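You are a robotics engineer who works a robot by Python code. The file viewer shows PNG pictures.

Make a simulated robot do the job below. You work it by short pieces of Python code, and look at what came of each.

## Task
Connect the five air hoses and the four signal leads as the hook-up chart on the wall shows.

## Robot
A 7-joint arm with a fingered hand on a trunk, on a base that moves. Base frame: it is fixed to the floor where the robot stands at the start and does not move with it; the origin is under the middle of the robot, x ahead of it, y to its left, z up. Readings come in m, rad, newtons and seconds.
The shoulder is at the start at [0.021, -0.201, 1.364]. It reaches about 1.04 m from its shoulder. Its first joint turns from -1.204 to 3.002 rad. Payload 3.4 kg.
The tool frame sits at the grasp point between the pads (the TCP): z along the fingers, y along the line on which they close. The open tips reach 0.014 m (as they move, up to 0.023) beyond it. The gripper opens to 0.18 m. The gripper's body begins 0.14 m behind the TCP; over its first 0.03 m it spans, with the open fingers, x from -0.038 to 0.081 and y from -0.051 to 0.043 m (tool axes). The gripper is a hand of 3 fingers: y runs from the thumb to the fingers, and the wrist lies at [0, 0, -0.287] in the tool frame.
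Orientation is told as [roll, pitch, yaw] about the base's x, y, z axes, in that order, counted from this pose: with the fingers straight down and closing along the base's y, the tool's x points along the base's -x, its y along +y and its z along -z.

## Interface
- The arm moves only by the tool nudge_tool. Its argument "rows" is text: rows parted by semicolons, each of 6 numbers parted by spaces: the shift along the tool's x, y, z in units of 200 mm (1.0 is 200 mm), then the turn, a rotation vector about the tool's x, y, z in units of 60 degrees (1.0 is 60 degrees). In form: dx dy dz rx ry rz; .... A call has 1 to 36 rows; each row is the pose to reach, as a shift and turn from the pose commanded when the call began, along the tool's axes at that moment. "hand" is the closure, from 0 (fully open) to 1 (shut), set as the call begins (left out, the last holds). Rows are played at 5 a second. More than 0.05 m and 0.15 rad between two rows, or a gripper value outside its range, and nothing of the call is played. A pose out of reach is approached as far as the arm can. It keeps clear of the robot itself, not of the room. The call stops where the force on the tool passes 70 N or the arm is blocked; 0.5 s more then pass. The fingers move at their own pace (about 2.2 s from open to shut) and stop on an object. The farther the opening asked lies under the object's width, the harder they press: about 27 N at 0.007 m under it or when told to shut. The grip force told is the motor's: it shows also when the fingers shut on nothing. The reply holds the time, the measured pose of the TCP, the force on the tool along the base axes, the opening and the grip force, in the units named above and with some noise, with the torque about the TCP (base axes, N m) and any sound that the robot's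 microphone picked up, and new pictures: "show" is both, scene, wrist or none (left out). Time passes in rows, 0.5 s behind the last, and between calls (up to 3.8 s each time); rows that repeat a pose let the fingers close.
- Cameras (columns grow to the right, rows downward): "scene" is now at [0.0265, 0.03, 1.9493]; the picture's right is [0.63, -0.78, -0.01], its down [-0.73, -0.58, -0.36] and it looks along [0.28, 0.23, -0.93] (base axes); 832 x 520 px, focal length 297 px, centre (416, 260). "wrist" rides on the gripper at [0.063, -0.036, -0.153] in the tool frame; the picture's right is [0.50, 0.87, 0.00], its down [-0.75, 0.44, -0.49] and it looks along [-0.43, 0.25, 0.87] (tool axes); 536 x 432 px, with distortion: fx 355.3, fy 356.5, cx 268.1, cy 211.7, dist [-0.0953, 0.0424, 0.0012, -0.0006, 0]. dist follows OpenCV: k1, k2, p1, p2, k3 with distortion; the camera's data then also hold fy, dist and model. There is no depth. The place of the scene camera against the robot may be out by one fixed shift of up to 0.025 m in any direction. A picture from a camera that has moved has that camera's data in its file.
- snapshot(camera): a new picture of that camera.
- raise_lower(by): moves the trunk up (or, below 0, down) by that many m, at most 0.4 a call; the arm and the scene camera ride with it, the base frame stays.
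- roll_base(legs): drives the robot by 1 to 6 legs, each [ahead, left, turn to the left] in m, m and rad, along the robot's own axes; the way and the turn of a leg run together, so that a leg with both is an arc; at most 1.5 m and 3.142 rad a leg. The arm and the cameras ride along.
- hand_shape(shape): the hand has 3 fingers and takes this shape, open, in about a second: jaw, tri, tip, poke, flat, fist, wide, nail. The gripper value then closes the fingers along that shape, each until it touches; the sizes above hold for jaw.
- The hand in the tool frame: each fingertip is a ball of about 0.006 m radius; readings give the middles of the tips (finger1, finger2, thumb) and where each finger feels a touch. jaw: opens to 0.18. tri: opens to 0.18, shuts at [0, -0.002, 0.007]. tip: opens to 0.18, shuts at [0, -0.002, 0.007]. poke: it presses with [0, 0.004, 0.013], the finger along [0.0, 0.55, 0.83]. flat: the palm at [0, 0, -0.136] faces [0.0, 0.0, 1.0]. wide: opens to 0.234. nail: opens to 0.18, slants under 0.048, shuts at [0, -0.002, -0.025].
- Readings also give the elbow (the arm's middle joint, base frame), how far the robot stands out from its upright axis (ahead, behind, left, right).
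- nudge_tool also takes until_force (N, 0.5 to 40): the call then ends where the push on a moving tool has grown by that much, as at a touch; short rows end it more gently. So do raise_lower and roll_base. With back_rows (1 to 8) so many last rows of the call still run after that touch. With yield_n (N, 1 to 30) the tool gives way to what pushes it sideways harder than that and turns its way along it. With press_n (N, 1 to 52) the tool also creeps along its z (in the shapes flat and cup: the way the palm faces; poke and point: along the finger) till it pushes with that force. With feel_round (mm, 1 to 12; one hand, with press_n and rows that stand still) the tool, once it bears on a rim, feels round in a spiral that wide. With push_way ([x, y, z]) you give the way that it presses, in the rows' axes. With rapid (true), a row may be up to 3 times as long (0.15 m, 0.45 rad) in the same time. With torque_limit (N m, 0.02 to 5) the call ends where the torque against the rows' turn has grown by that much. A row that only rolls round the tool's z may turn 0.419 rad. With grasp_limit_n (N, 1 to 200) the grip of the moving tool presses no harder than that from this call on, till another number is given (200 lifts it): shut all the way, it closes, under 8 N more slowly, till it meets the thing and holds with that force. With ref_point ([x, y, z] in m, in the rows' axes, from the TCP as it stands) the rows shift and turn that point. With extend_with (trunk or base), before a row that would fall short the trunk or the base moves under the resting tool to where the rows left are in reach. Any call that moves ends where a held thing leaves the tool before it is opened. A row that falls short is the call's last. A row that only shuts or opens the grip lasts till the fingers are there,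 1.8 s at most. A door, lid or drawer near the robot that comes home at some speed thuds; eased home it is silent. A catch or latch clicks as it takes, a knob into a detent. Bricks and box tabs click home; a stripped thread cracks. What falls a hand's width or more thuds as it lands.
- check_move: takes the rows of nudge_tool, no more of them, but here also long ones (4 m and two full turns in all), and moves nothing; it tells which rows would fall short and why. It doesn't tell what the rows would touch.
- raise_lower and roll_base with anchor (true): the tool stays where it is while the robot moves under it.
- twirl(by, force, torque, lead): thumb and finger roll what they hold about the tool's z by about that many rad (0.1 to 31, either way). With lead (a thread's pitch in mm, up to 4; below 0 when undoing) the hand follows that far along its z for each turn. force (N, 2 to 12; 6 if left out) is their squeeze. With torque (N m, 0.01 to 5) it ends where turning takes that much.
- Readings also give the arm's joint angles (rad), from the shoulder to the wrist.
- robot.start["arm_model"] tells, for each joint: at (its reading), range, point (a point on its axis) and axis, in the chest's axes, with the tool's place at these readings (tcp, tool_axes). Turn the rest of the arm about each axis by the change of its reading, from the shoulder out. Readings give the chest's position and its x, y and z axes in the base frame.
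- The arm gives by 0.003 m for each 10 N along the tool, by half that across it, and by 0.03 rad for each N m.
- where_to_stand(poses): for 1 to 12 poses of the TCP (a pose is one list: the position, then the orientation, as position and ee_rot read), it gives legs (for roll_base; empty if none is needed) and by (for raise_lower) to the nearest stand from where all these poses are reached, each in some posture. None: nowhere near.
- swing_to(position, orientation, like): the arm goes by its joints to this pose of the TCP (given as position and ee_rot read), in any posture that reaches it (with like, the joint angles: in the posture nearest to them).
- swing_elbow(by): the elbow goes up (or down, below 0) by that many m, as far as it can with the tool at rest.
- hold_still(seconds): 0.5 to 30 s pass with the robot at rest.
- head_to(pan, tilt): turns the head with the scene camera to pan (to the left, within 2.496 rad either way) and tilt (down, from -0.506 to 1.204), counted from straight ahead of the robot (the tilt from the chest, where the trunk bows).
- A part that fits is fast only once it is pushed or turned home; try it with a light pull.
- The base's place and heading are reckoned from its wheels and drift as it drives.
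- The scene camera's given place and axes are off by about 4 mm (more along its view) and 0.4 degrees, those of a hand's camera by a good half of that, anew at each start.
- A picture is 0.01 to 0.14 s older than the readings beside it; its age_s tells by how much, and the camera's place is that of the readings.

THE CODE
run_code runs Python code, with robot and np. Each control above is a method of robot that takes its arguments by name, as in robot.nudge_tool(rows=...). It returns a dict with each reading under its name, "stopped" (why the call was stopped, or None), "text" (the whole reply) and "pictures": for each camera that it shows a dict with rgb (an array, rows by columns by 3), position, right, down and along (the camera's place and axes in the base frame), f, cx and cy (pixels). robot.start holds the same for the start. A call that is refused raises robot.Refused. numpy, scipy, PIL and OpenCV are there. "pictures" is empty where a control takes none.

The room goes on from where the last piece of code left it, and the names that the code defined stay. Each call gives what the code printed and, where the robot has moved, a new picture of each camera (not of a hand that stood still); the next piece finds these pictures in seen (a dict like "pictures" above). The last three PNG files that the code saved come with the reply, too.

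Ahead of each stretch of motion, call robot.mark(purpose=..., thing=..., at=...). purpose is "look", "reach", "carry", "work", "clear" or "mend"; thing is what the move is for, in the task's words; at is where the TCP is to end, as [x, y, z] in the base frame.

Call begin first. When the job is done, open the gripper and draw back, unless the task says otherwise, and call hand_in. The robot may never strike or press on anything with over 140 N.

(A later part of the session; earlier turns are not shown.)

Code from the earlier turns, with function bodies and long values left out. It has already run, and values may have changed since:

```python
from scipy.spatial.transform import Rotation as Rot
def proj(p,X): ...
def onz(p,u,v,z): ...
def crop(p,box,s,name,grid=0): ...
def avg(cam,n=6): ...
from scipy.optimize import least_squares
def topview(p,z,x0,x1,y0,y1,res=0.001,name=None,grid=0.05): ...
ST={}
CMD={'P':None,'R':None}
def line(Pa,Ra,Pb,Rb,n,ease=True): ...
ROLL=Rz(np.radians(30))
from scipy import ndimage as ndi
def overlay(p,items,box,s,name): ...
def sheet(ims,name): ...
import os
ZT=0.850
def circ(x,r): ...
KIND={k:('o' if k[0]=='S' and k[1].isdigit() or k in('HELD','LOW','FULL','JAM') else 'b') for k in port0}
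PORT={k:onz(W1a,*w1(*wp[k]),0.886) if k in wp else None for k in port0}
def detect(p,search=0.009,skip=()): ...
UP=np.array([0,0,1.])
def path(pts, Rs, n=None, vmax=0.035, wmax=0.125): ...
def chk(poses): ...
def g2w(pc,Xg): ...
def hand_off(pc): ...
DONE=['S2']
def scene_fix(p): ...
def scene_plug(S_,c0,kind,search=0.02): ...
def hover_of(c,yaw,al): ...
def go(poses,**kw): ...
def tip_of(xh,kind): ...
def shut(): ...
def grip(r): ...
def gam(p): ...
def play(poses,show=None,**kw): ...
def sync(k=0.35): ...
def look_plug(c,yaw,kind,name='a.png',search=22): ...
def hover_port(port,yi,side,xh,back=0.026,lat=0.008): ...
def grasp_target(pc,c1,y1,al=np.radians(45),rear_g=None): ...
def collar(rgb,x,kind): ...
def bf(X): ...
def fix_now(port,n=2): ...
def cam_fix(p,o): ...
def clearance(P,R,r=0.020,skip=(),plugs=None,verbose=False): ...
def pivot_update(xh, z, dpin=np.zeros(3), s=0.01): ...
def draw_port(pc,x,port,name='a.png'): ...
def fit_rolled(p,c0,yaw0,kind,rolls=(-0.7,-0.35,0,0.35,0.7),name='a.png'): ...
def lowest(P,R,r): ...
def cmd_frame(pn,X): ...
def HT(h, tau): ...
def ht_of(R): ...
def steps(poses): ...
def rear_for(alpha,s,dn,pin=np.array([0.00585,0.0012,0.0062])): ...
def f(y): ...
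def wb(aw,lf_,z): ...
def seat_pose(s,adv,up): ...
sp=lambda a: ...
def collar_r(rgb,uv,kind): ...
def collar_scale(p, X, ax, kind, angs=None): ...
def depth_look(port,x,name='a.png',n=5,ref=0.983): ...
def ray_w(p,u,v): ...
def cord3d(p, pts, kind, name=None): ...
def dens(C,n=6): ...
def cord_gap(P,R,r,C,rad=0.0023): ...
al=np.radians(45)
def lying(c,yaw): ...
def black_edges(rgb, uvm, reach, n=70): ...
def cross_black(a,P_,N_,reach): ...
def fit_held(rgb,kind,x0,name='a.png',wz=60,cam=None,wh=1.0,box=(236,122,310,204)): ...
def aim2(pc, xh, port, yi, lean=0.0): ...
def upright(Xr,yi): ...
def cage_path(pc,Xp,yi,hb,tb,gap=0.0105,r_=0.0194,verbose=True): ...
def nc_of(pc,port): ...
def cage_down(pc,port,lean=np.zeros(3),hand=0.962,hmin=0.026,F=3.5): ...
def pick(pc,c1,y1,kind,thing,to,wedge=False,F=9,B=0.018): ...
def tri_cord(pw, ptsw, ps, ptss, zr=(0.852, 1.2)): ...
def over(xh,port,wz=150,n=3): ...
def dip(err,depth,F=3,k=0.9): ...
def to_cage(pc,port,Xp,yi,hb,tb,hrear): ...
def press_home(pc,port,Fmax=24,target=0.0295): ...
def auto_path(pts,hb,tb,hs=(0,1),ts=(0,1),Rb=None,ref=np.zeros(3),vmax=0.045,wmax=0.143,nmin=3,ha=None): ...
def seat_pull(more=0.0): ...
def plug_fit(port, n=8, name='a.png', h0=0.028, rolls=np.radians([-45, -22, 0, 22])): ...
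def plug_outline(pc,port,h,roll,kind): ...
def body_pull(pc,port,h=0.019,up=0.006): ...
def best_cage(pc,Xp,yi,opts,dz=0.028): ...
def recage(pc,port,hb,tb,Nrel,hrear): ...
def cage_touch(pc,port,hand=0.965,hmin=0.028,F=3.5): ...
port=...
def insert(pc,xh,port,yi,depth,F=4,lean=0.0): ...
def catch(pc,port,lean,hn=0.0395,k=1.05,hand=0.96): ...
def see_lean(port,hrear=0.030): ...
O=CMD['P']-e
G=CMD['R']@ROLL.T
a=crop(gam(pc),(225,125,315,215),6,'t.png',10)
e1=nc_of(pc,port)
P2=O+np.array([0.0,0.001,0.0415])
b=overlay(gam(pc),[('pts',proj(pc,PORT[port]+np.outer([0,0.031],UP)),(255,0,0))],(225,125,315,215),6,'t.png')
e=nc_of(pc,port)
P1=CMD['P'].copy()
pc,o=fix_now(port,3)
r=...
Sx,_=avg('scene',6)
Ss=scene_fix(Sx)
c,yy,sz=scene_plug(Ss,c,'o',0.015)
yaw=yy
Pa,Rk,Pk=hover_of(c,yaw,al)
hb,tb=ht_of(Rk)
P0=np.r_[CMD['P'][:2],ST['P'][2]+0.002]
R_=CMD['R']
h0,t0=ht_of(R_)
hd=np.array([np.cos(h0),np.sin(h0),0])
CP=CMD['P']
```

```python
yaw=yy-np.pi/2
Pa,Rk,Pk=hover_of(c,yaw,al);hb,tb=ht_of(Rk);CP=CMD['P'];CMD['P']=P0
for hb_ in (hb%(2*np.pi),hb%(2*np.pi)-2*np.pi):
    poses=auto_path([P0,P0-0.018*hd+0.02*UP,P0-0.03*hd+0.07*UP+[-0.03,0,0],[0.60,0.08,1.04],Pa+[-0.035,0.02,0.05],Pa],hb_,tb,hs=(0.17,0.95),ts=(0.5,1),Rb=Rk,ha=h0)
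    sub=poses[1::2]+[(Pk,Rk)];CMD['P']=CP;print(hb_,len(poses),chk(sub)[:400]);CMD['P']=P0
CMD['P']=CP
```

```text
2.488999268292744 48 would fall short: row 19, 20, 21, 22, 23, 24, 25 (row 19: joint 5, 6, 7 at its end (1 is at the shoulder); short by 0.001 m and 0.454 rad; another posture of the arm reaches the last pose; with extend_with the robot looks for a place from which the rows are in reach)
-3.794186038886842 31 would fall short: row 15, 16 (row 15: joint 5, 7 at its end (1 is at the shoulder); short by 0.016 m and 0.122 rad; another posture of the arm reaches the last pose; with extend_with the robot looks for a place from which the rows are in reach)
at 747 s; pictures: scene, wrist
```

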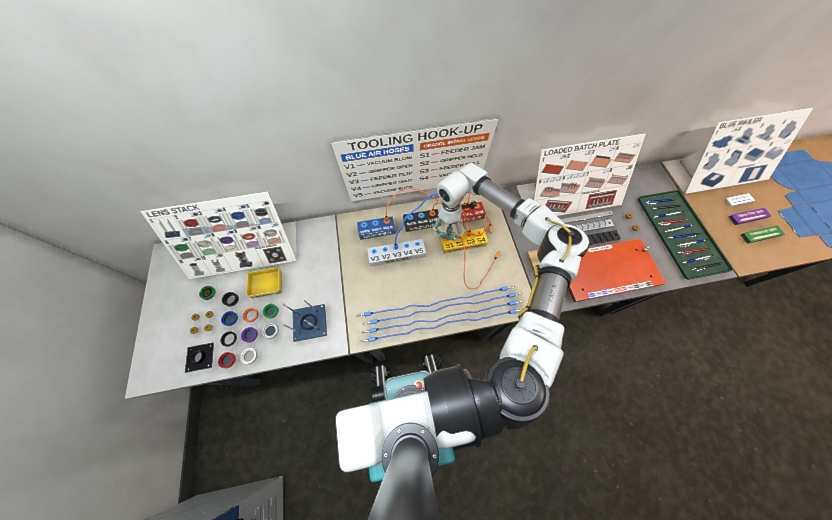

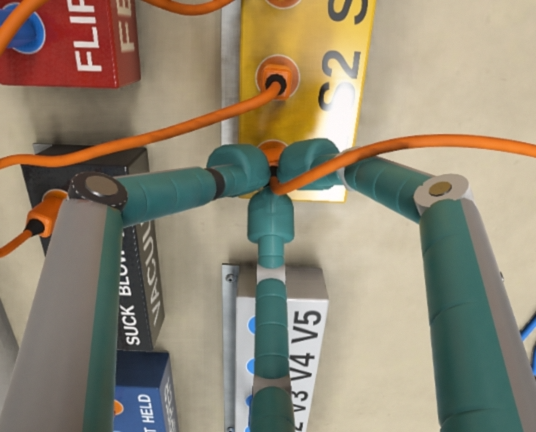

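```python
for hh in (1.7,1.85,2.0,2.15,2.3):
    Pa,Rk,Pk=hover_of(c,hh-np.pi,al);hb,tb=ht_of(Rk);CMD['P']=P0
    poses=auto_path([P0,P0-0.018*hd+0.02*UP,P0-0.03*hd+0.07*UP+[-0.03,0,0],[0.60,0.08,1.04],Pa+[-0.025,0.03,0.05],Pa],hh,tb,hs=(0.17,0.95),ts=(0.4,1),Rb=Rk,ha=h0)
    sub=poses[1::2]+[(Pk,Rk)];CMD['P']=CP;print(hh,len(poses),clearance(Pk,Rk),chk(sub)[:150])
```

```text
1.7 39 (-0.0086, 'f1 mid / block') every row is in reach
1.85 41 (-0.0033, 'f1 mid / block') would fall short: row 19, 20, 21 (row 19: joint 5, 7 at its end (1 is at the shoulder); short by 0.002 m and 0.873 rad; another posture of the arm rea
2.0 42 (0.0091, 'f1 mid / block') would fall short: row 18, 19, 20, 21, 22 (row 18: joint 5, 7 at its end (1 is at the shoulder); short by 0.003 m and 0.803 rad; another posture of the
2.15 44 (0.0228, 'f1 mid / block') would fall short: row 18, 19, 20, 21, 22, 23 (row 18: joint 5, 6, 7 at its end (1 is at the shoulder); short by 0.002 m and 0.75 rad; another posture 
2.3 46 (0.0277, 'f1 thimble / block') would fall short: row 19, 20, 21, 22, 23, 24 (row 19: joint 5, 7 at its end (1 is at the shoulder); short by 0.002 m and 0.593 rad; another posture of
at 747 s; pictures: scene, wrist
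```

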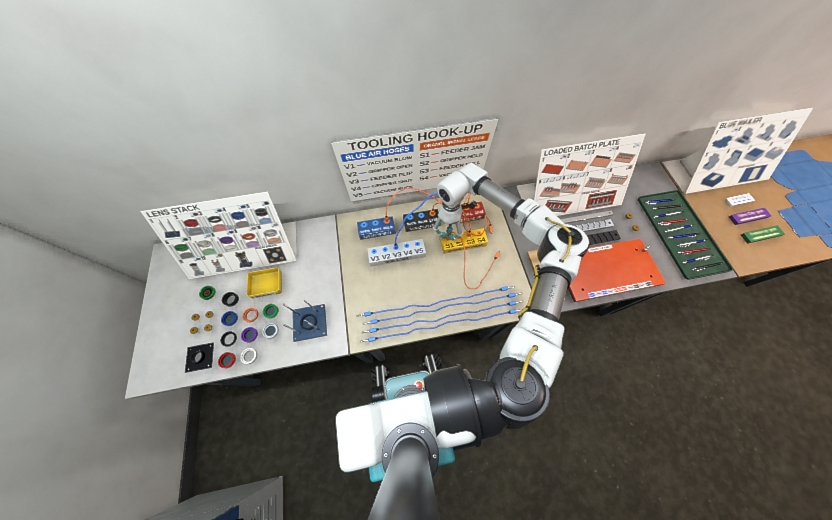

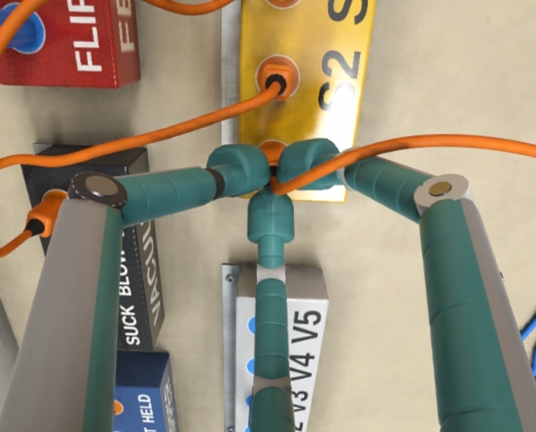

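```python
hw=yaw+np.pi/2+1.047;Rw=HT(hw,0);nn=np.array([np.cos(yaw+np.pi/2),np.sin(yaw+np.pi/2),0])
Pw=np.r_[c[:2],ZT+0.0145]-0.004*nn;CMD['P']=P0
poses=auto_path([P0,P0-0.018*hd+0.02*UP,P0-0.03*hd+0.07*UP+[-0.03,0,0],[0.62,0.06,1.04],Pw+[-0.012,0.015,0.10],Pw+0.03*UP],hw,0,hs=(0.14,0.98),ts=(0.3,1),ha=h0);CMD['P']=CP
poses=[(P0,R_),(P0,R_)]+poses;print(len(poses),clearance(Pw,Rw,0.025))
robot.mark(purpose='clear',thing='signal lead plug in S1',at=poses[10][0].tolist())
r=play(poses[:1]);r=go(poses[1:11],hand=0.86,grasp_limit_n=6);grip(r)
robot.mark(purpose='reach',thing='free plug of the S1 signal lead, to turn it',at=Pw.tolist())
r=go(poses[11:],hand=0.80);sync();grip(r)
pc,c1,y1=look_plug(c,yaw,'o',search=25)
x=fit_rolled(pc,c1,y1,'o',name='a.png')
```

```text
39 (0.0104, 'f1 mid / block')
grip [0.9, -0.1, -0.1] 0.0252 0.1 tips [[9.1, 15.4, 7.3], [-18.9, -0.2, 6.2], [9.0, -15.9, 7.3]] touch [] None None
grip [-0.2, -0.6, 0.0] 0.0354 0.0 tips [[12.1, 20.6, 8.0], [-23.7, 0.8, 6.9], [12.4, -21.8, 7.2]] touch [] None None
plug [ 0.6449 -0.0804  0.8571] -0.594 res 0.13 62 ports ['S4']
plug [ 0.6457 -0.0817  0.854 ] yaw -0.573 roll/pitch [ 0.6 -6.9] 60
at 757 s; pictures: scene, wrist, a.png
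```

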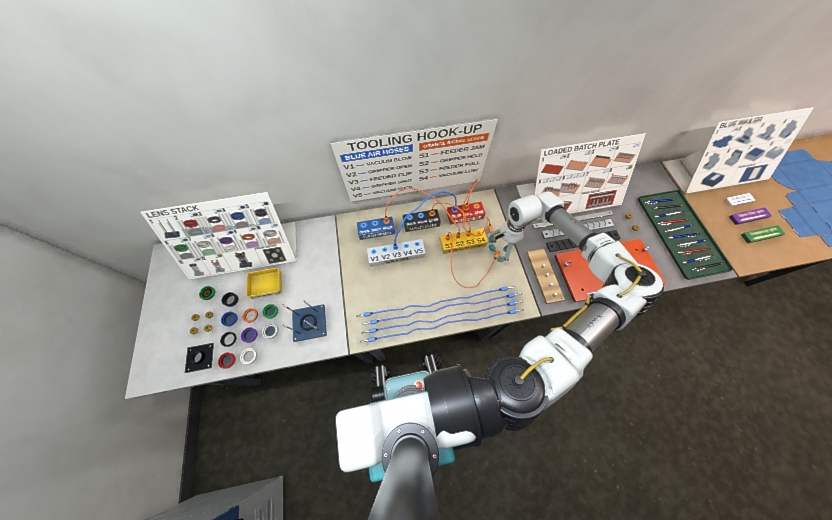

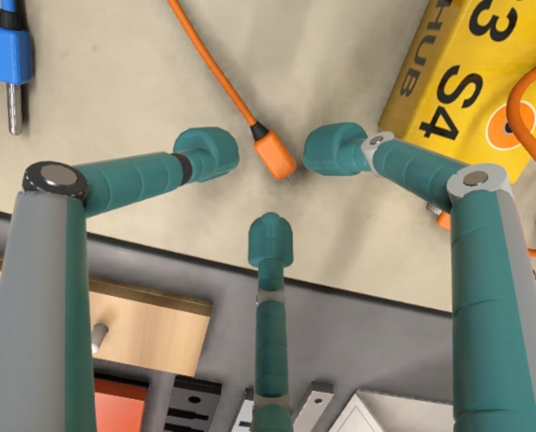

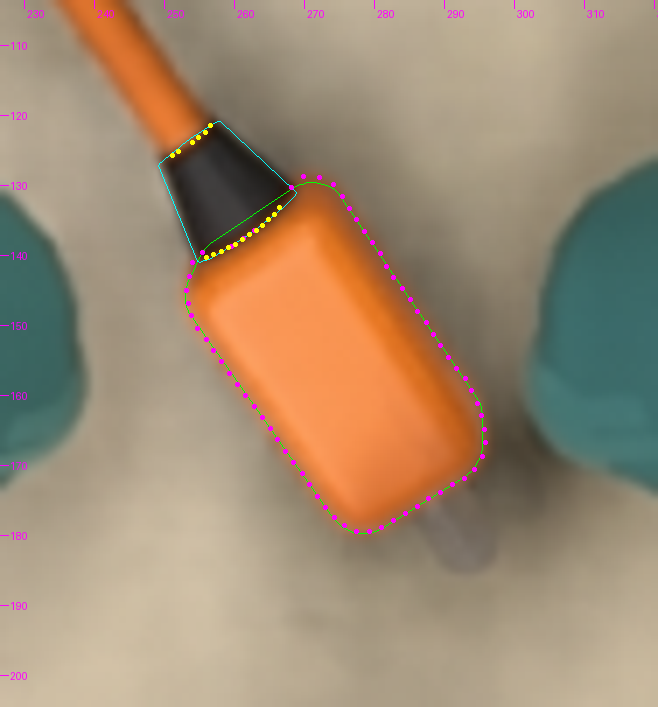

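```python
yaw=y1;hw=yaw+np.pi/2+1.047;Rw=HT(hw,0);nn=np.array([np.cos(yaw+np.pi/2),np.sin(yaw+np.pi/2),0])
Pw=np.r_[cmd_frame(pc,c1)[:2],ZT+0.0152]-0.003*nn
r=play(line(CMD['P'],CMD['R'],Pw,Rw,4),until_force=3);print(r['stopped'],ST['P']-Pw)
r=play([(Pw,Rw)]*3,hand=0.925,grasp_limit_n=5);grip(r)
Pe=np.array([0.593,-0.098,Pw[2]]);robot.mark(purpose='carry',thing='free plug of the S1 signal lead, turned for the grip',at=Pe.tolist())
r=go(auto_path([Pw,0.5*(Pw+Pe)+0.0005*UP,Pe],hw-1.0,0,wmax=0.12));grip(r)
yaw=yaw-1.0;nn=np.array([np.cos(yaw+np.pi/2),np.sin(yaw+np.pi/2),0]);c=Pe+0.003*nn;c[2]=0.857
Pa,Rk,Pk=hover_of(c,yaw,al);hb,tb=ht_of(Rk);P0=CMD['P'].copy()
poses=[(P0,CMD['R'])]+auto_path([P0,P0+0.02*UP,Pa],hb,tb,hs=(0.25,1),ts=(0.25,1),Rb=Rk)
print(hb,len(poses),min(min(lowest(P,R,0.0194).values()) for P,R in poses),chk(poses+[(Pk,Rk)]))
robot.mark(purpose='reach',thing='free plug of the S1 signal lead',at=list(Pk))
r=go(poses,hand=0.86);sync();grip(r)
pc,c1,y1=look_plug(c,yaw,'o',search=22)
x=fit_rolled(pc,c1,y1,'o',name='a.png')
```

```text
None [ 0.0006 -0.0005  0.0011]
grip [0.6, -0.7, 0.7] 0.0191 5.5 tips [[7.4, 13.2, 6.9], [-10.7, -0.5, 5.5], [6.1, -10.6, 6.4]] touch [[4.4, 10.5, 6.8], [-8.3, 3.6, 6.2], [6.0, -6.9, 6.7]] None None
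grip [1.0, 0.3, 1.8] 0.0201 5.2 tips [[8.2, 13.0, 7.1], [-11.1, 0.3, 5.1], [6.1, -10.6, 6.4]] touch [[5.4, 10.8, 7.7], [-8.2, 4.2, 5.5], [6.8, -7.3, 6.6]] None None
1.5477858097255033 13 2.2 every row is in reach
grip [0.3, -0.1, 0.2] 0.0251 0.1 tips [[9.8, 17.6, 7.2], [-18.7, -0.5, 6.7], [9.7, -16.9, 7.4]] touch [] None None
plug [ 0.5989 -0.1029  0.8596] -1.215 res 0.15 56 ports []
plug [ 0.5989 -0.1062  0.8577] yaw -1.189 roll/pitch [-88.5  -3.3] 52
at 767 s; pictures: scene, wrist, a.png
```

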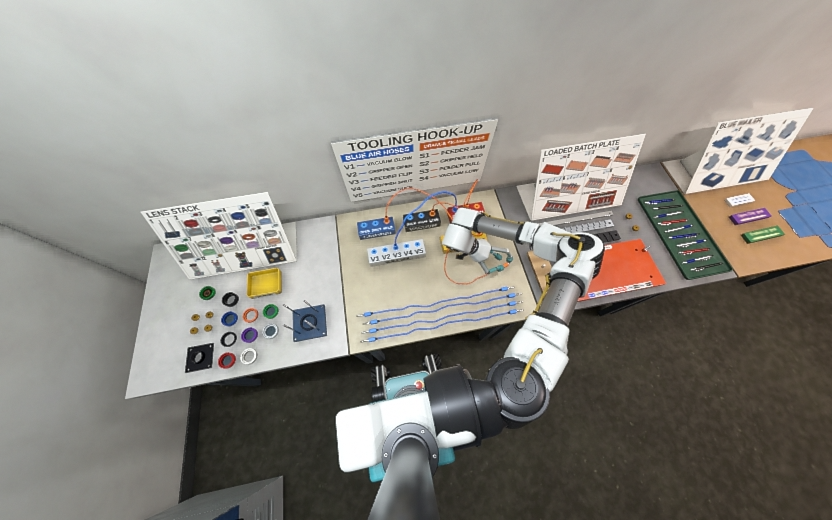

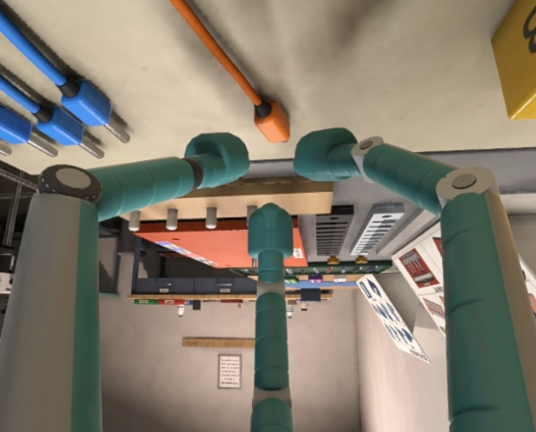

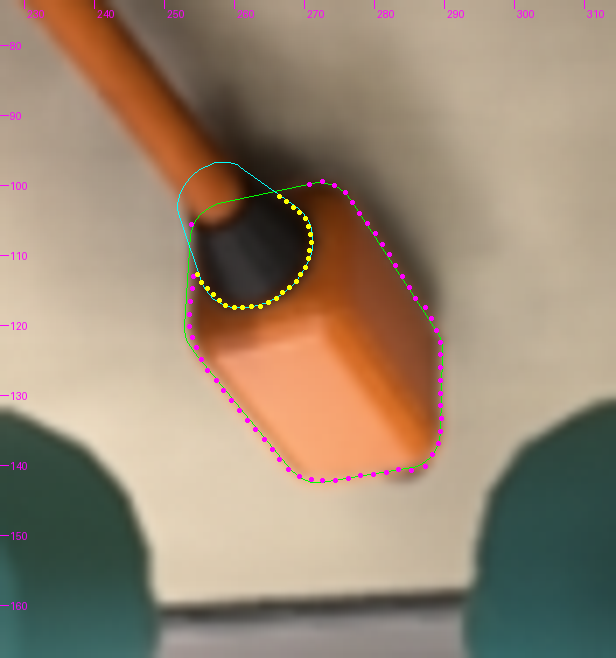

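```python
c1=x[:3].copy();c1[2]=0.857;c1=0.5*(c1+np.array([0.5989,-0.1029-0.004,0.857]));y1=-1.2
print(ST['q'])
for y_ in (-1.2,-1.27,-1.35,-1.42):
    Pk,Rk,d=grasp_target(pc,c1,y_);print(y_,chk(line(CMD['P'],CMD['R'],Pk+0.02*UP,Rk,4)+[(Pk,Rk),(Pk+0.03*UP,Rk)])[:140])
```

```text
[ 1.36   0.899 -1.85   1.623 -2.196  1.791 -1.637]
-1.2 every row is in reach
-1.27 every row is in reach
-1.35 every row is in reach
-1.42 every row is in reach
at 767 s; pictures: scene, wrist
```

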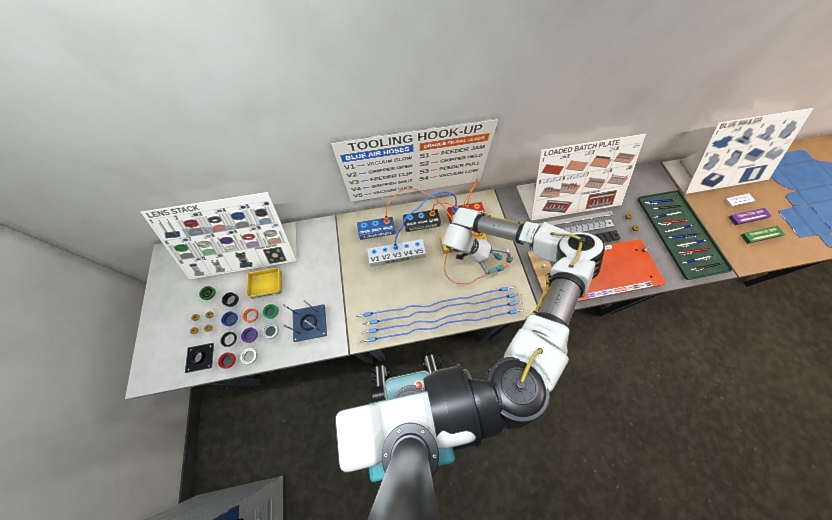

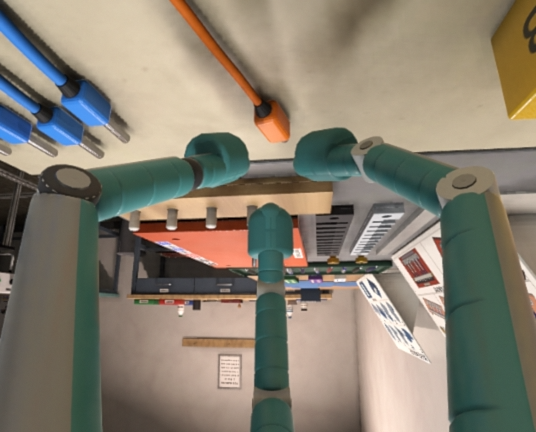

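```python
Pk,Rk,d=grasp_target(pc,c1,y1)
r=go(line(CMD['P'],CMD['R'],Pk+0.022*UP-0.008*d,Rk,5));sync()
pc,c1,y1=look_plug(c1,y1,'o',search=12)
xh,d=pick(pc,c1,y1,'o','S1 signal lead plug','JAM',wedge=False,F=12)
```

```text
plug [ 0.6001 -0.1066  0.8562] -1.205 res 0.22 50 ports []
stop stopped in row 6:  of 6 off [-0.001   0.0001 -0.0013] [None, None, [0.005, -0.0196, 0.0146]]
before shut: rear [0.0159 0.0005 0.002 ] [47.7 -0.3 -0.2] 0.12 115 33
shift [-0.0012  0.001  -0.    ]
grip [0.3, -1.1, 4.1] 0.0168 12.1 tips [[3.9, 9.6, 5.8], [-7.7, -0.2, 4.7], [6.3, -10.2, 6.3]] touch [[4.2, 7.4, 5.5], [-7.4, 0.4, 11.9], [6.4, -6.7, 5.9]] None None
margin 5.0
grip [-0.4, 0.0, -1.0] 0.0161 8.7 tips [[4.9, 10.2, 7.2], [-5.3, 0.4, 4.3], [5.9, -11.2, 5.3]] touch [[6.1, 5.6, 5.8], [-2.2, 0.2, 7.7], [7.6, -6.7, 5.9]] None None
held [0.0108 0.0004 0.0028] [35.5 -1.1 -2.1] [-0.0101 -0.0003  0.0321] [np.float64(0.14753058605938918), 35, 30]
margin 6.3
rear [0.0109 0.0003 0.0026] [36.9 -0.6 -1.7] tip [-0.0107 -0.0001  0.0314] res [0.47, 0.91, 0.22] 34 22 10
at 775 s; pictures: scene, wrist, b.png, a.png
```

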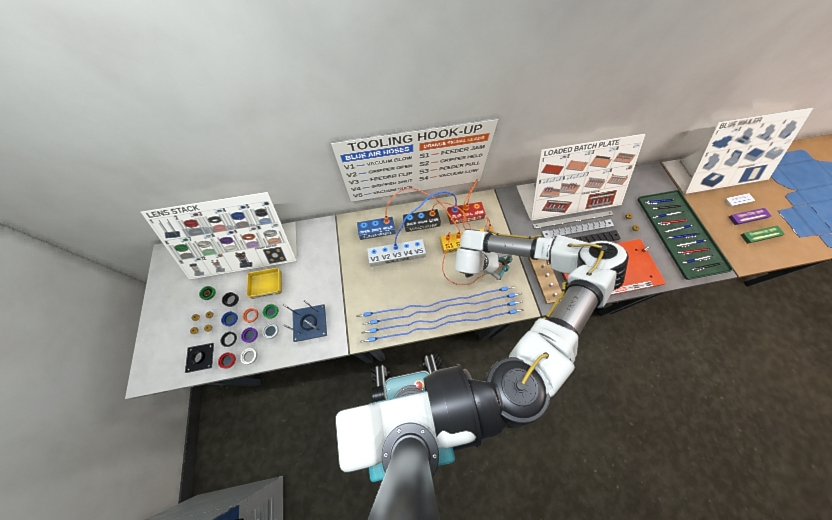

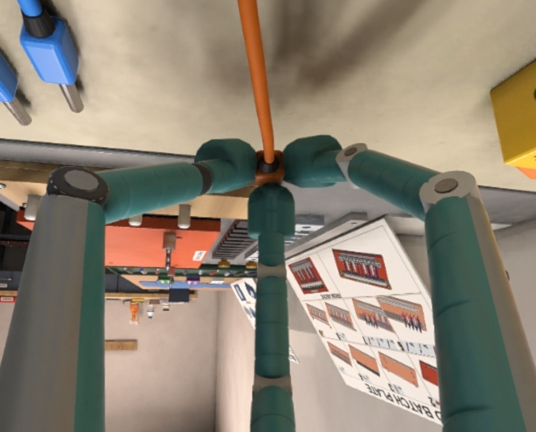

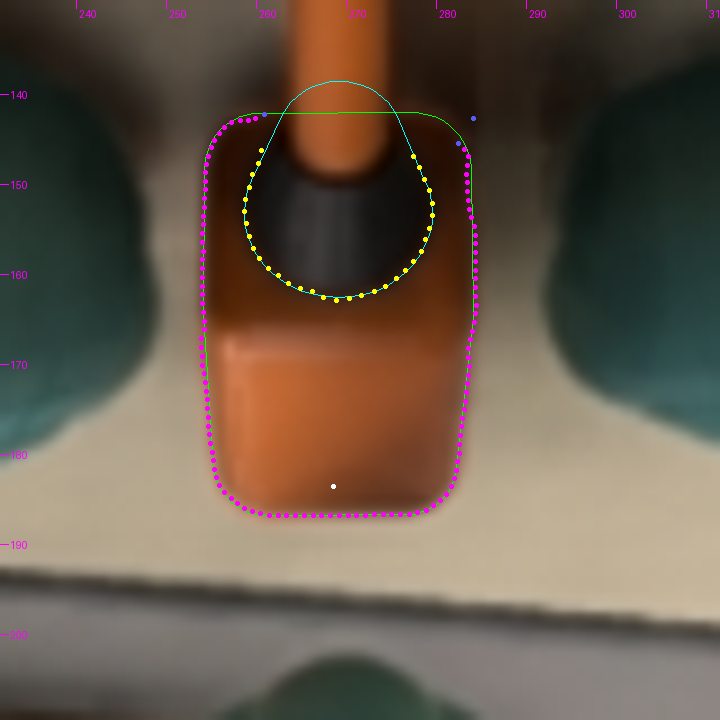

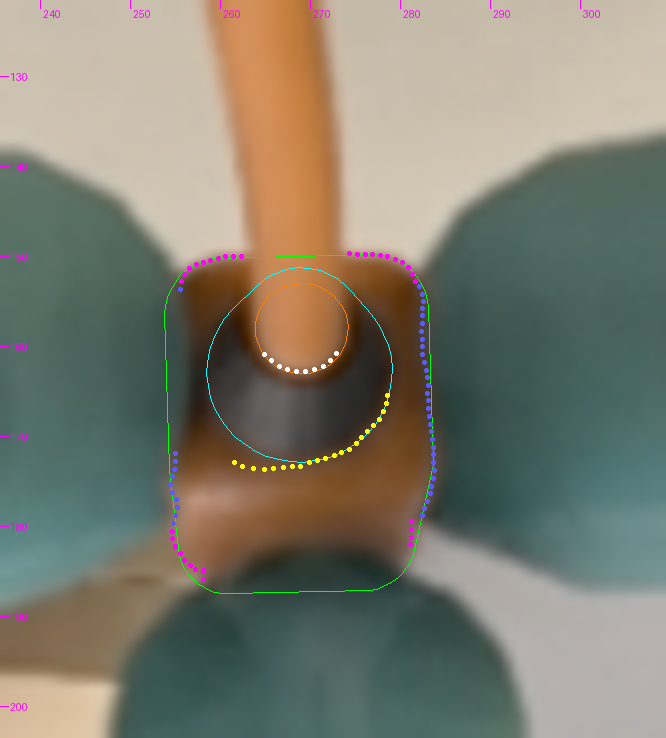

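```python
port='JAM';yi=0.8;xh[:3]=[0.0115,0.0004,0.001];xh[3]=np.radians(34)
Ph,Rh,Pin=hover_port(port,yi,1,xh,back=0.014,lat=0.0);hb,tb=ht_of(Rh)
Pw=Ph+np.array([-0.002,-0.008,0.022]);P0=CMD['P'].copy()
poses=auto_path([P0,P0+[0.008,0.01,0.09],[0.67,-0.07,1.12],[0.79,-0.07,1.085],Pw],hb,tb,hs=(0.05,0.7),ts=(0.03,0.7),Rb=Rh,vmax=0.035,wmax=0.135)
print(len(poses),Pw,chk(poses+[(Ph,Rh),(Pin,Rh)]))
r=go(poses);sync();grip(r)
pc,xh1,err=over(xh,port)
Sx,_=avg('scene',4);crop(gam(Sx),(395,150,535,270),7,'b.png',10)
```

```text
27 [ 0.8472 -0.0511  0.9601] every row is in reach
grip [1.1, -0.3, 0.0] 0.0164 8.7 tips [[5.3, 10.9, 6.6], [-7.5, -0.4, 5.7], [5.9, -11.2, 5.3]] touch [[6.3, 6.7, 6.0], [-3.5, 0.8, 8.5], [6.2, -7.5, 6.4]] None None
rear [0.0106 0.0009 0.0024] [36.9 -1.7 -0.4] tip [-0.011  -0.0002  0.0312] res [1.01, 0.12, 0.13] 8 42 9
[] 0 tip [-0.0133 -0.018   0.0357] rear [-0.0115 -0.0167  0.0716]
at 781 s; pictures: scene, wrist, a.png, b.png
```

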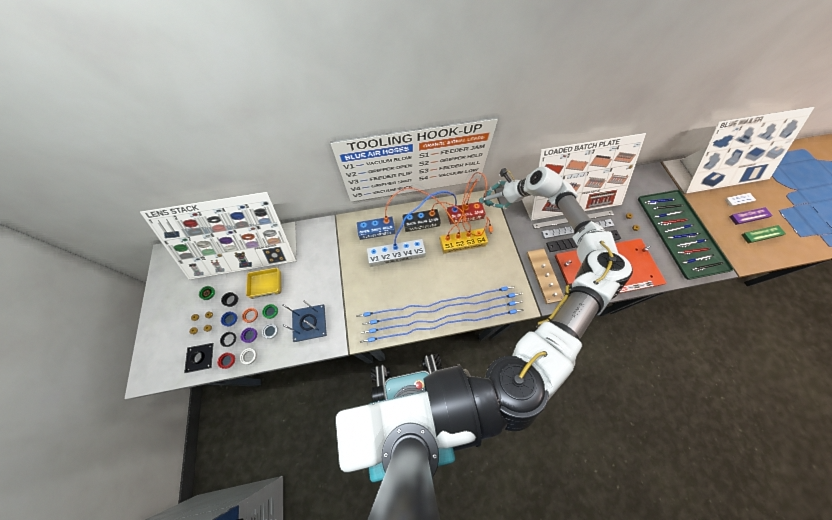

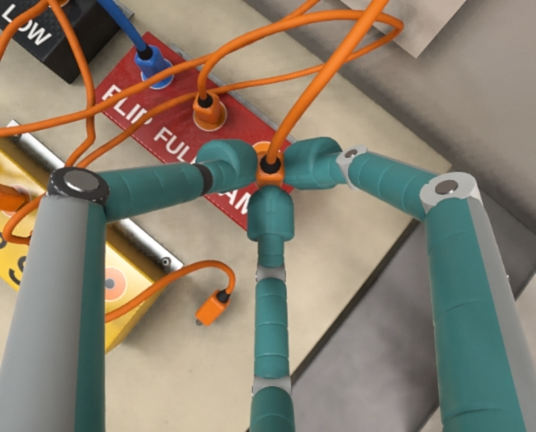

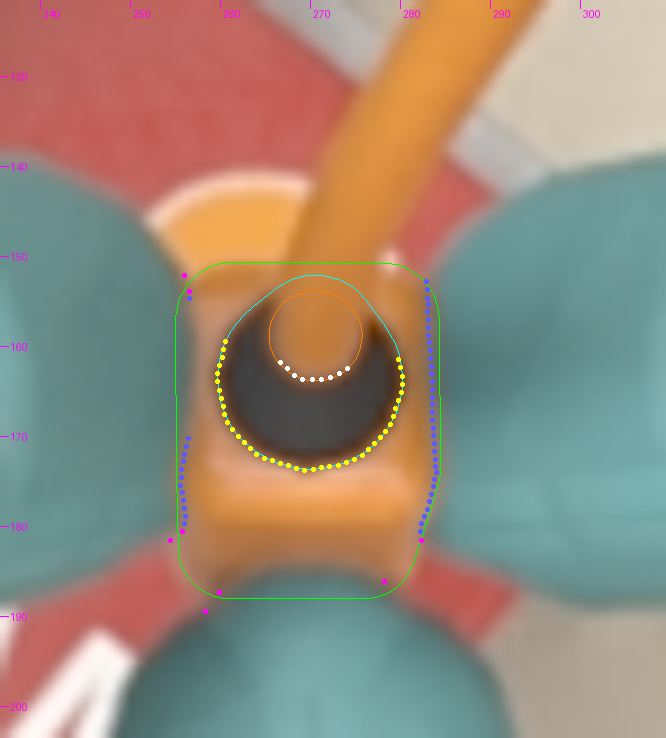

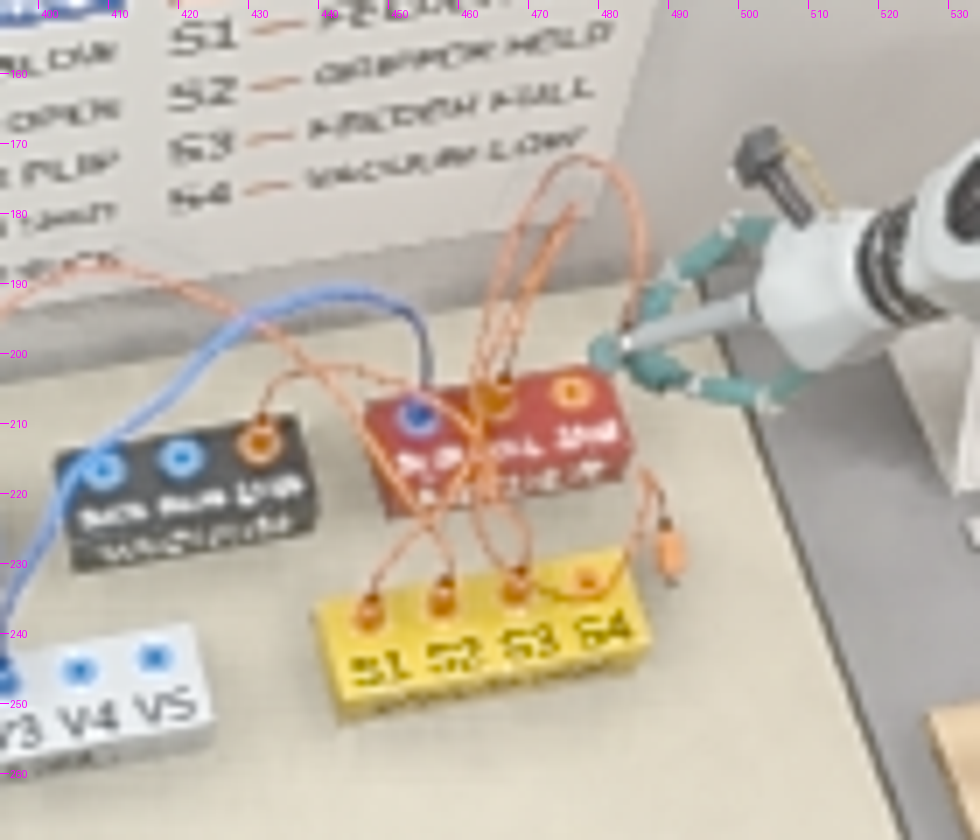

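```python
def ring_pts(p,k,off,reach):
    X=PORT[k]+off;a=p['rgb'].astype(float);ch=2 if KIND[k]=='o' else 0;rs=np.arange(0.0103-reach-0.001,0.0103+reach+0.00101,0.0001);out=[]
    for t in np.linspace(0,2*np.pi,60,endpoint=False):
        u=np.array([np.cos(t),np.sin(t),0]);uv=proj(p,X+np.outer(rs,u))
        if uv.min()<2 or uv[:,0].max()>533 or uv[:,1].max()>429: continue
        col=np.stack([ndi.map_coordinates(a[...,c],[uv[:,1],uv[:,0]],order=1) for c in range(3)],1)
        sat=(col[:,2-ch]-col[:,ch])/(col[:,2-ch]+col[:,ch]+20);v=col[:,ch]
        g=np.gradient(v);g[:10]=0;g[-10:]=0;i=np.argmax(g)
        if i<10 or i>len(rs)-11: continue
        lo=v[i-10:i].min();j=i+np.argmax(v[i:i+10]);hi=v[j]
        if sat[i-9]<0.16 or sat[j]>0.7*sat[i-9] or hi-lo<22 or col[j,1]<col[j,0]*0.62 or col[j,1]>col[j,0]*1.2 and KIND[k]=='o' or col[j].max()<70: continue
        if KIND[k]=='b' and (col[i-9,2]<col[i-9,1]*1.15): continue
        w=(v[i-10:j+1]-lo)/(hi-lo);m=np.where((w[:-1]<.5)&(w[1:]>=.5))[0]
        if len(m): m=m[-1];out.append(off+u*(rs[i-10+m]+0.0001*(.5-w[m])/(w[m+1]-w[m])))
    return np.array(out).reshape(-1,3)
RR=0.0103
def ring_detect(p,keys,verbose=False,rfree=False):
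    o={}
    for k in keys:
        if (PORT[k]-p['position'])@p['along']<0.08: continue
        u=proj(p,PORT[k])[0]
        if not(15<u[0]<521 and 15<u[1]<417): continue
        off=np.zeros(3)
        for reach in (0.003,0.0012):
            Q=ring_pts(p,k,off,reach)
            if len(Q)<9: break
            s=least_squares(lambda z:np.r_[(np.linalg.norm(Q[:,:2]-z,axis=1)-RR)/0.00015,z/0.002],off[:2],loss='cauchy',x_scale=1e-3);off=np.r_[s.x,0]
        else:
            good=np.abs(s.fun[:-2])<2;U=(Q[good]-off)[:,:2]/RR;ev=np.linalg.eigvalsh(U.T@U)[0] if good.sum() else 0
            if verbose: print(k,len(Q),good.sum(),round(ev,1),(off*1000).round(2),'r',np.median(np.linalg.norm(Q-off,axis=1)).round(5))
            if good.sum()>=10 and ev>1.5: o[k]=proj(p,PORT[k]+off)[0]
    return o
def fix_all(Wg,skip=(),verbose=False):
    o=detect(Wg,skip=DONE+list(skip));p0,_,_=cam_fix(Wg,dict(o))
    o2=ring_detect(p0,[k for k in PORT if k not in o],verbose);o.update(o2);pc,xx,ee=cam_fix(Wg,o);return pc,o
def fix_now(port,n=2):
    Wg,_=avg('wrist',n);return fix_all(Wg,[port])
Wa,_=avg('wrist',6);pc,o=fix_all(Wa,[port],True);print(list(o),g2w(pc,tip_of(xh1,'o'))-PORT[port])
ring=lambda k:proj(pc,PORT[k]+np.c_[circ(0,RR)[:,1:],np.zeros(48)])
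overlay(gam(pc),[('hull',ring(k),(0,255,0)) for k in ('JAM','FULL','FLIP')],(125,40,305,200),5,'a.png')
```

```text
S4 28 27 11.3 [ 0.38 -1.92  0.  ] r 0.01036
FLIP 30 21 7.3 [ 0.02 -2.07  0.  ] r 0.0104
FULL 32 32 10.3 [-0.03 -1.73  0.  ] r 0.01035
JAM 12 12 2.1 [-0.02 -1.57  0.  ] r 0.01031
['S4', 'FLIP', 'FULL', 'JAM'] [-0.0134 -0.0165  0.0363]
at 781 s; pictures: a.png
```

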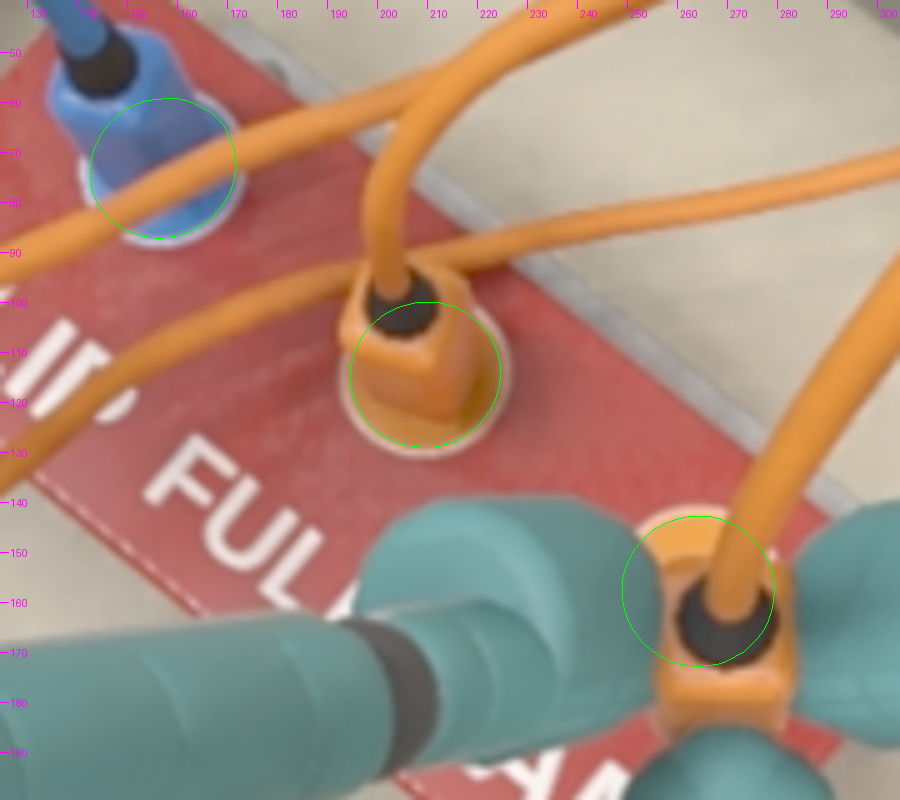

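```python
def over(xh,port,wz=150,n=3):
    Wa,_=avg('wrist',n);x=fit_held(Wa['rgb'],KIND[port],xh,'a.png',wz=wz)
    pc,o=fix_all(Wa,[port]);tw=g2w(pc,tip_of(x,KIND[port]));rw=g2w(pc,x[:3])
    print(list(o),'tip',tw-PORT[port],'rear',rw-PORT[port]);return pc,x,tw-PORT[port]
def insert(pc,xh,port,yi,depth,F=4,lean=0.0):
    Pm,Rm=aim2(pc,xh,port,yi,lean);P0=CMD['P'].copy()
    r=go(path([P0,Pm+0.016*UP,Pm+0.005*UP],[CMD['R'],Rm],n=max(4,int(np.linalg.norm(Pm-P0)/0.009),int(Rot.from_matrix(Rm@CMD['R'].T).magnitude()/0.07)+1)));grip(r)
    Wa,_=avg('wrist',3);z=collar(Wa['rgb'],xh,KIND[port]);x=fit_held(Wa['rgb'],KIND[port],xh,'a.png',wz=600)
    if np.abs(z).max()<1.0 or np.abs(x[3:5]-xh[3:5]).max()>0.07: x=pivot_update(xh,z,s=0.016)
    pc,o=fix_all(Wa,[port]);err=g2w(pc,tip_of(x,KIND[port]))-PORT[port];print(list(o),'collar',z.round(1),'err',err)
    if np.hypot(*err[:2])>0.005 or np.abs(z).max()>4: print('not lowered');return pc,x,None
    r=dip(err,depth,F=F);pc,o=fix_now(port,3);z=collar(pc['rgb'],x,KIND[port]);print('collar',z.round(1));draw_port(pc,x,port,'b.png')
    return pc,x,r
pc,xh,r=insert(pc,xh1,port,yi,0.014)
```

```text
grip [-0.7, 0.1, 0.1] 0.0164 8.6 tips [[5.3, 10.9, 6.6], [-7.5, -0.4, 5.7], [5.9, -11.2, 5.3]] touch [[5.9, 6.8, 6.6], [-3.4, 0.3, 8.8], [7.0, -7.4, 5.5]] None None
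rear [0.0104 0.0009 0.0027] [38.1 -2.1 -3.8] tip [-0.0118 -0.0004  0.031 ] res [0.88, 0.12, 0.15] 12 42 10
['S3', 'FLIP', 'FULL'] collar [ 0.  -0.3] err [ 0.0008 -0.0003  0.0038]
grip [0.7, -0.7, 0.6] 0.0167 12.3 tips [[4.8, 9.7, 5.0], [-6.0, -0.1, 5.3], [6.2, -12.3, 4.7]] touch [[6.0, 6.2, 5.7], [-3.4, 0.6, 9.5], [6.1, -7.8, 4.4]] stopped in row 7: the force on the tool changed by as much as was asked; the commanded pose now lies on the row's line, as far along as the tool got None
depth 0.0089 lat [0.0005 0.0015]
collar [-0.2  0.6]
[0.0108 0.0009 0.0025] [37.4 -1.7 -0.4] tip [-0.0003 -0.0003 -0.0075]
at 785 s; pictures: scene, wrist, a.png, b.png
```

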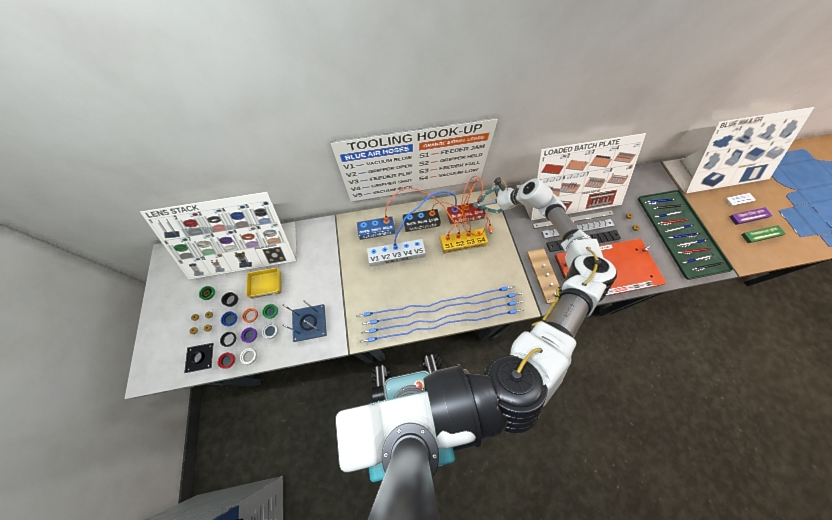

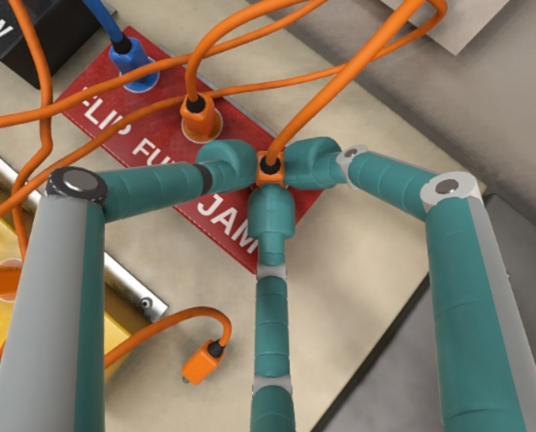

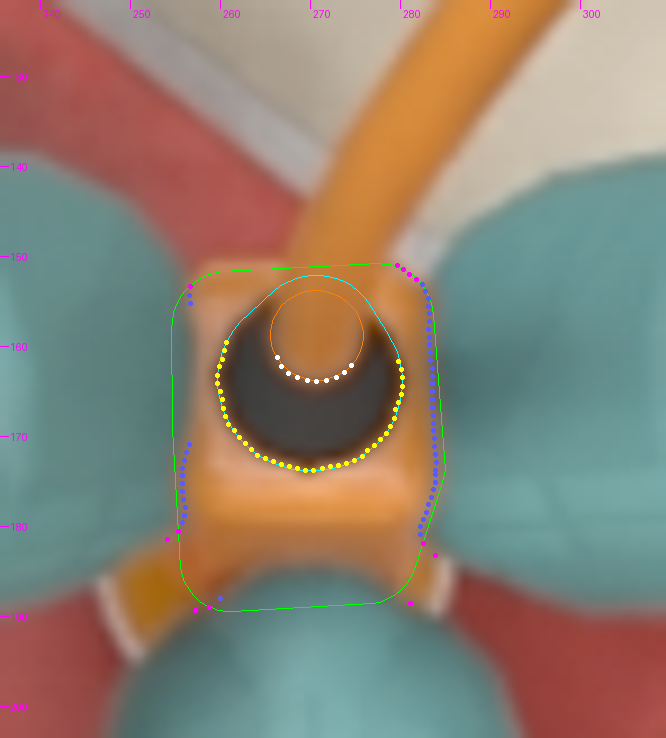

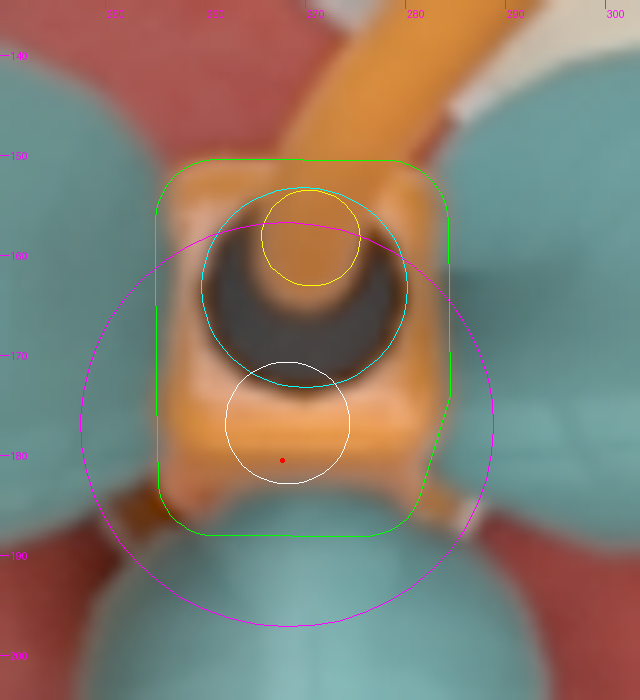

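```python
Xp=PORT[port]+np.array([0.001,0.0,0.030])
hb,tb=best_cage(pc,Xp,yi,[(1.25,4),(1.15,5),(1.05,6),(0.95,6),(0.85,7),(0.8,9)])
pc,lean=to_cage(pc,port,Xp,yi,hb,tb,0.031)
```

```text
cage 1.05 6
6 every row is in reach [0.0006, 0.002, 0.0028, 0.0042, 0.0064, 0.0083] (0.0021, 'f2 thimble / block')
grip [0.2, -0.3, 0.2] 0.0251 0.0 tips [[9.2, 17.6, 7.5], [-17.9, -0.5, 6.2], [8.9, -15.6, 7.4]] touch [] None None
['S4', 'FLIP', 'JAM'] lean [0.0049 0.0022 0.    ] NC [ 0.0009 -0.0018  0.0394]
at 787 s; pictures: scene, wrist, a.png
```

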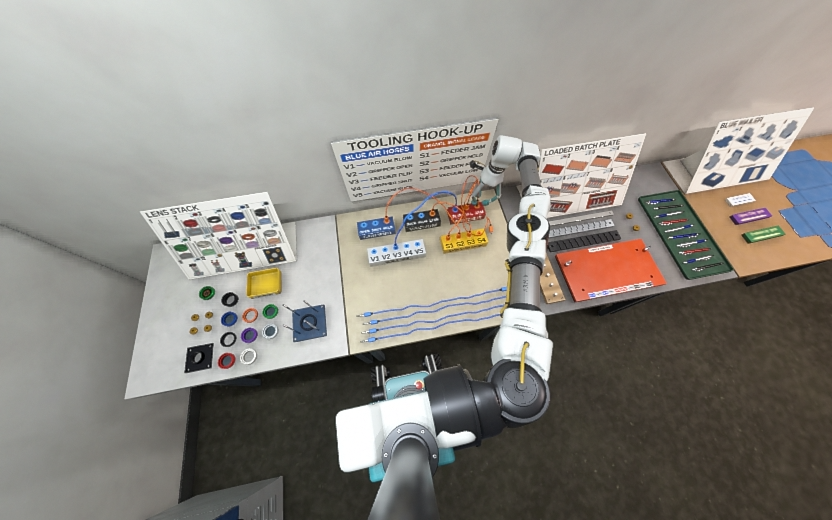

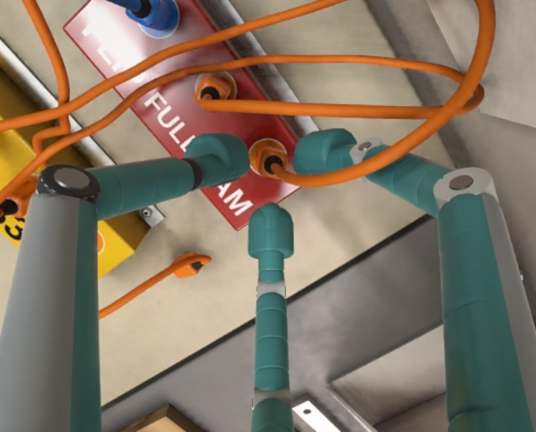

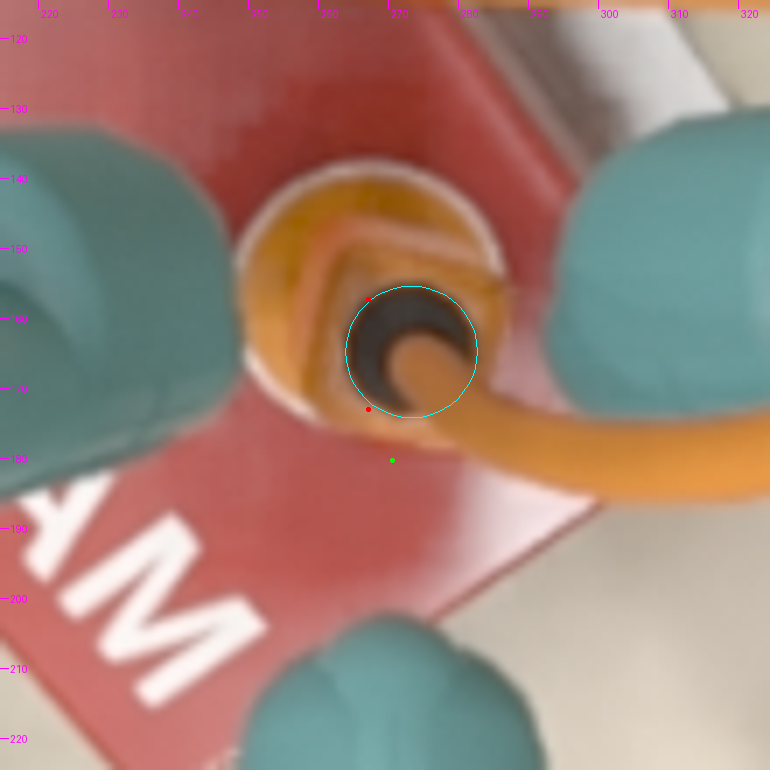

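```python
def axis_gap(pc,port,h=0.031):
    # how far the collar's near edge lies from where an upright plug has it, in mm along the hand's heading
    Pv,Gv=hand_off(pc);hd=np.r_[Gv[:2,0],0];hd/=np.linalg.norm(hd);u=proj(pc,PORT[port]+h*UP+0.00482*hd)[0]
    vs=np.arange(u[1]-14,u[1]+12,0.25);a=ndi.gaussian_filter(pc['rgb'].astype(float)[...,0 if KIND[port]=='o' else 2],0.5)
    v=np.max([ndi.map_coordinates(a,[vs,np.full(len(vs),uu)],order=1) for uu in (269,270.5,272)],0);g=np.gradient(v)
    i=np.argmin(np.where(np.roll(v,-8)<75,g,0));return round((u[1]-vs[i])*0.54,1)
def touch_press(pc,port,Fmax=19,hand=0.968,lo=0.030,hi=0.0405):
    e=nc_of(pc,port);R_=CMD['R'];P1=CMD['P']-np.r_[e[:2],0]*0.6
    r=play([(P1-h*UP,R_) for h in np.arange(0.002,e[2]-lo+0.004,0.003)],until_force=3.5,hand=hand,grasp_limit_n=8);grip(r)
    if r['stopped']: CMD['P'],CMD['R']=np.r_[P1[:2],ST['P'][2]],R_
    pc,o=fix_now(port,3);e=nc_of(pc,port);hr=0.031 if KIND[port]=='o' else e[2]-0.007;g=axis_gap(pc,port,hr);print(list(o),'NC',e,'collar ahead',g)
    overlay(gam(pc),[('pts',proj(pc,PORT[port]+np.outer([0,hr],UP)),(255,0,0))],(235,125,305,205),7,'a.png')
    if lo<e[2]<hi and (abs(g)<2.6 or KIND[port]=='b'): return press_home(pc,port,Fmax=Fmax)
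    print('not pressed')
pc=catch(pc,port,lean,k=1.3,hand=0.965);print(axis_gap(pc,port))
r=touch_press(pc,port)
```

```text
grip [0.6, -1.1, -0.1] 0.0087 3.9 tips [[3.7, 5.6, 7.3], [-10.2, 0.6, 5.4], [4.5, -7.7, 5.9]] touch [[1.4, 1.8, 7.4], [-8.0, 0.0, 13.1], [1.3, -4.1, 6.9]] None None
grip [-0.1, 0.4, -0.6] 0.0086 2.9 tips [[4.5, 6.3, 4.8], [-7.2, 0.6, 6.1], [4.5, -7.7, 5.9]] touch [[1.2, 1.5, 7.7], [-2.4, 0.1, 8.2], [1.9, -4.0, 8.1]] None None
['FLIP', 'JAM'] [0.0004 0.001  0.0416]
2.8
grip [0.2, -0.7, 0.7] 0.0045 2.2 tips [[3.9, 5.9, 7.0], [-7.4, 0.5, 6.7], [4.8, -7.1, 7.6]] touch [[1.2, 1.5, 7.7], [-1.7, -0.3, 9.4], [1.5, -3.9, 8.2]] stopped in row 4: the force on the tool changed by as much as was asked; the commanded pose now lies on the row's line, as far along as the tool got None
['FLIP', 'JAM'] NC [0.0012 0.0002 0.0394] collar ahead 3.6
not pressed
at 793 s; pictures: scene, wrist, c.png, a.png
```

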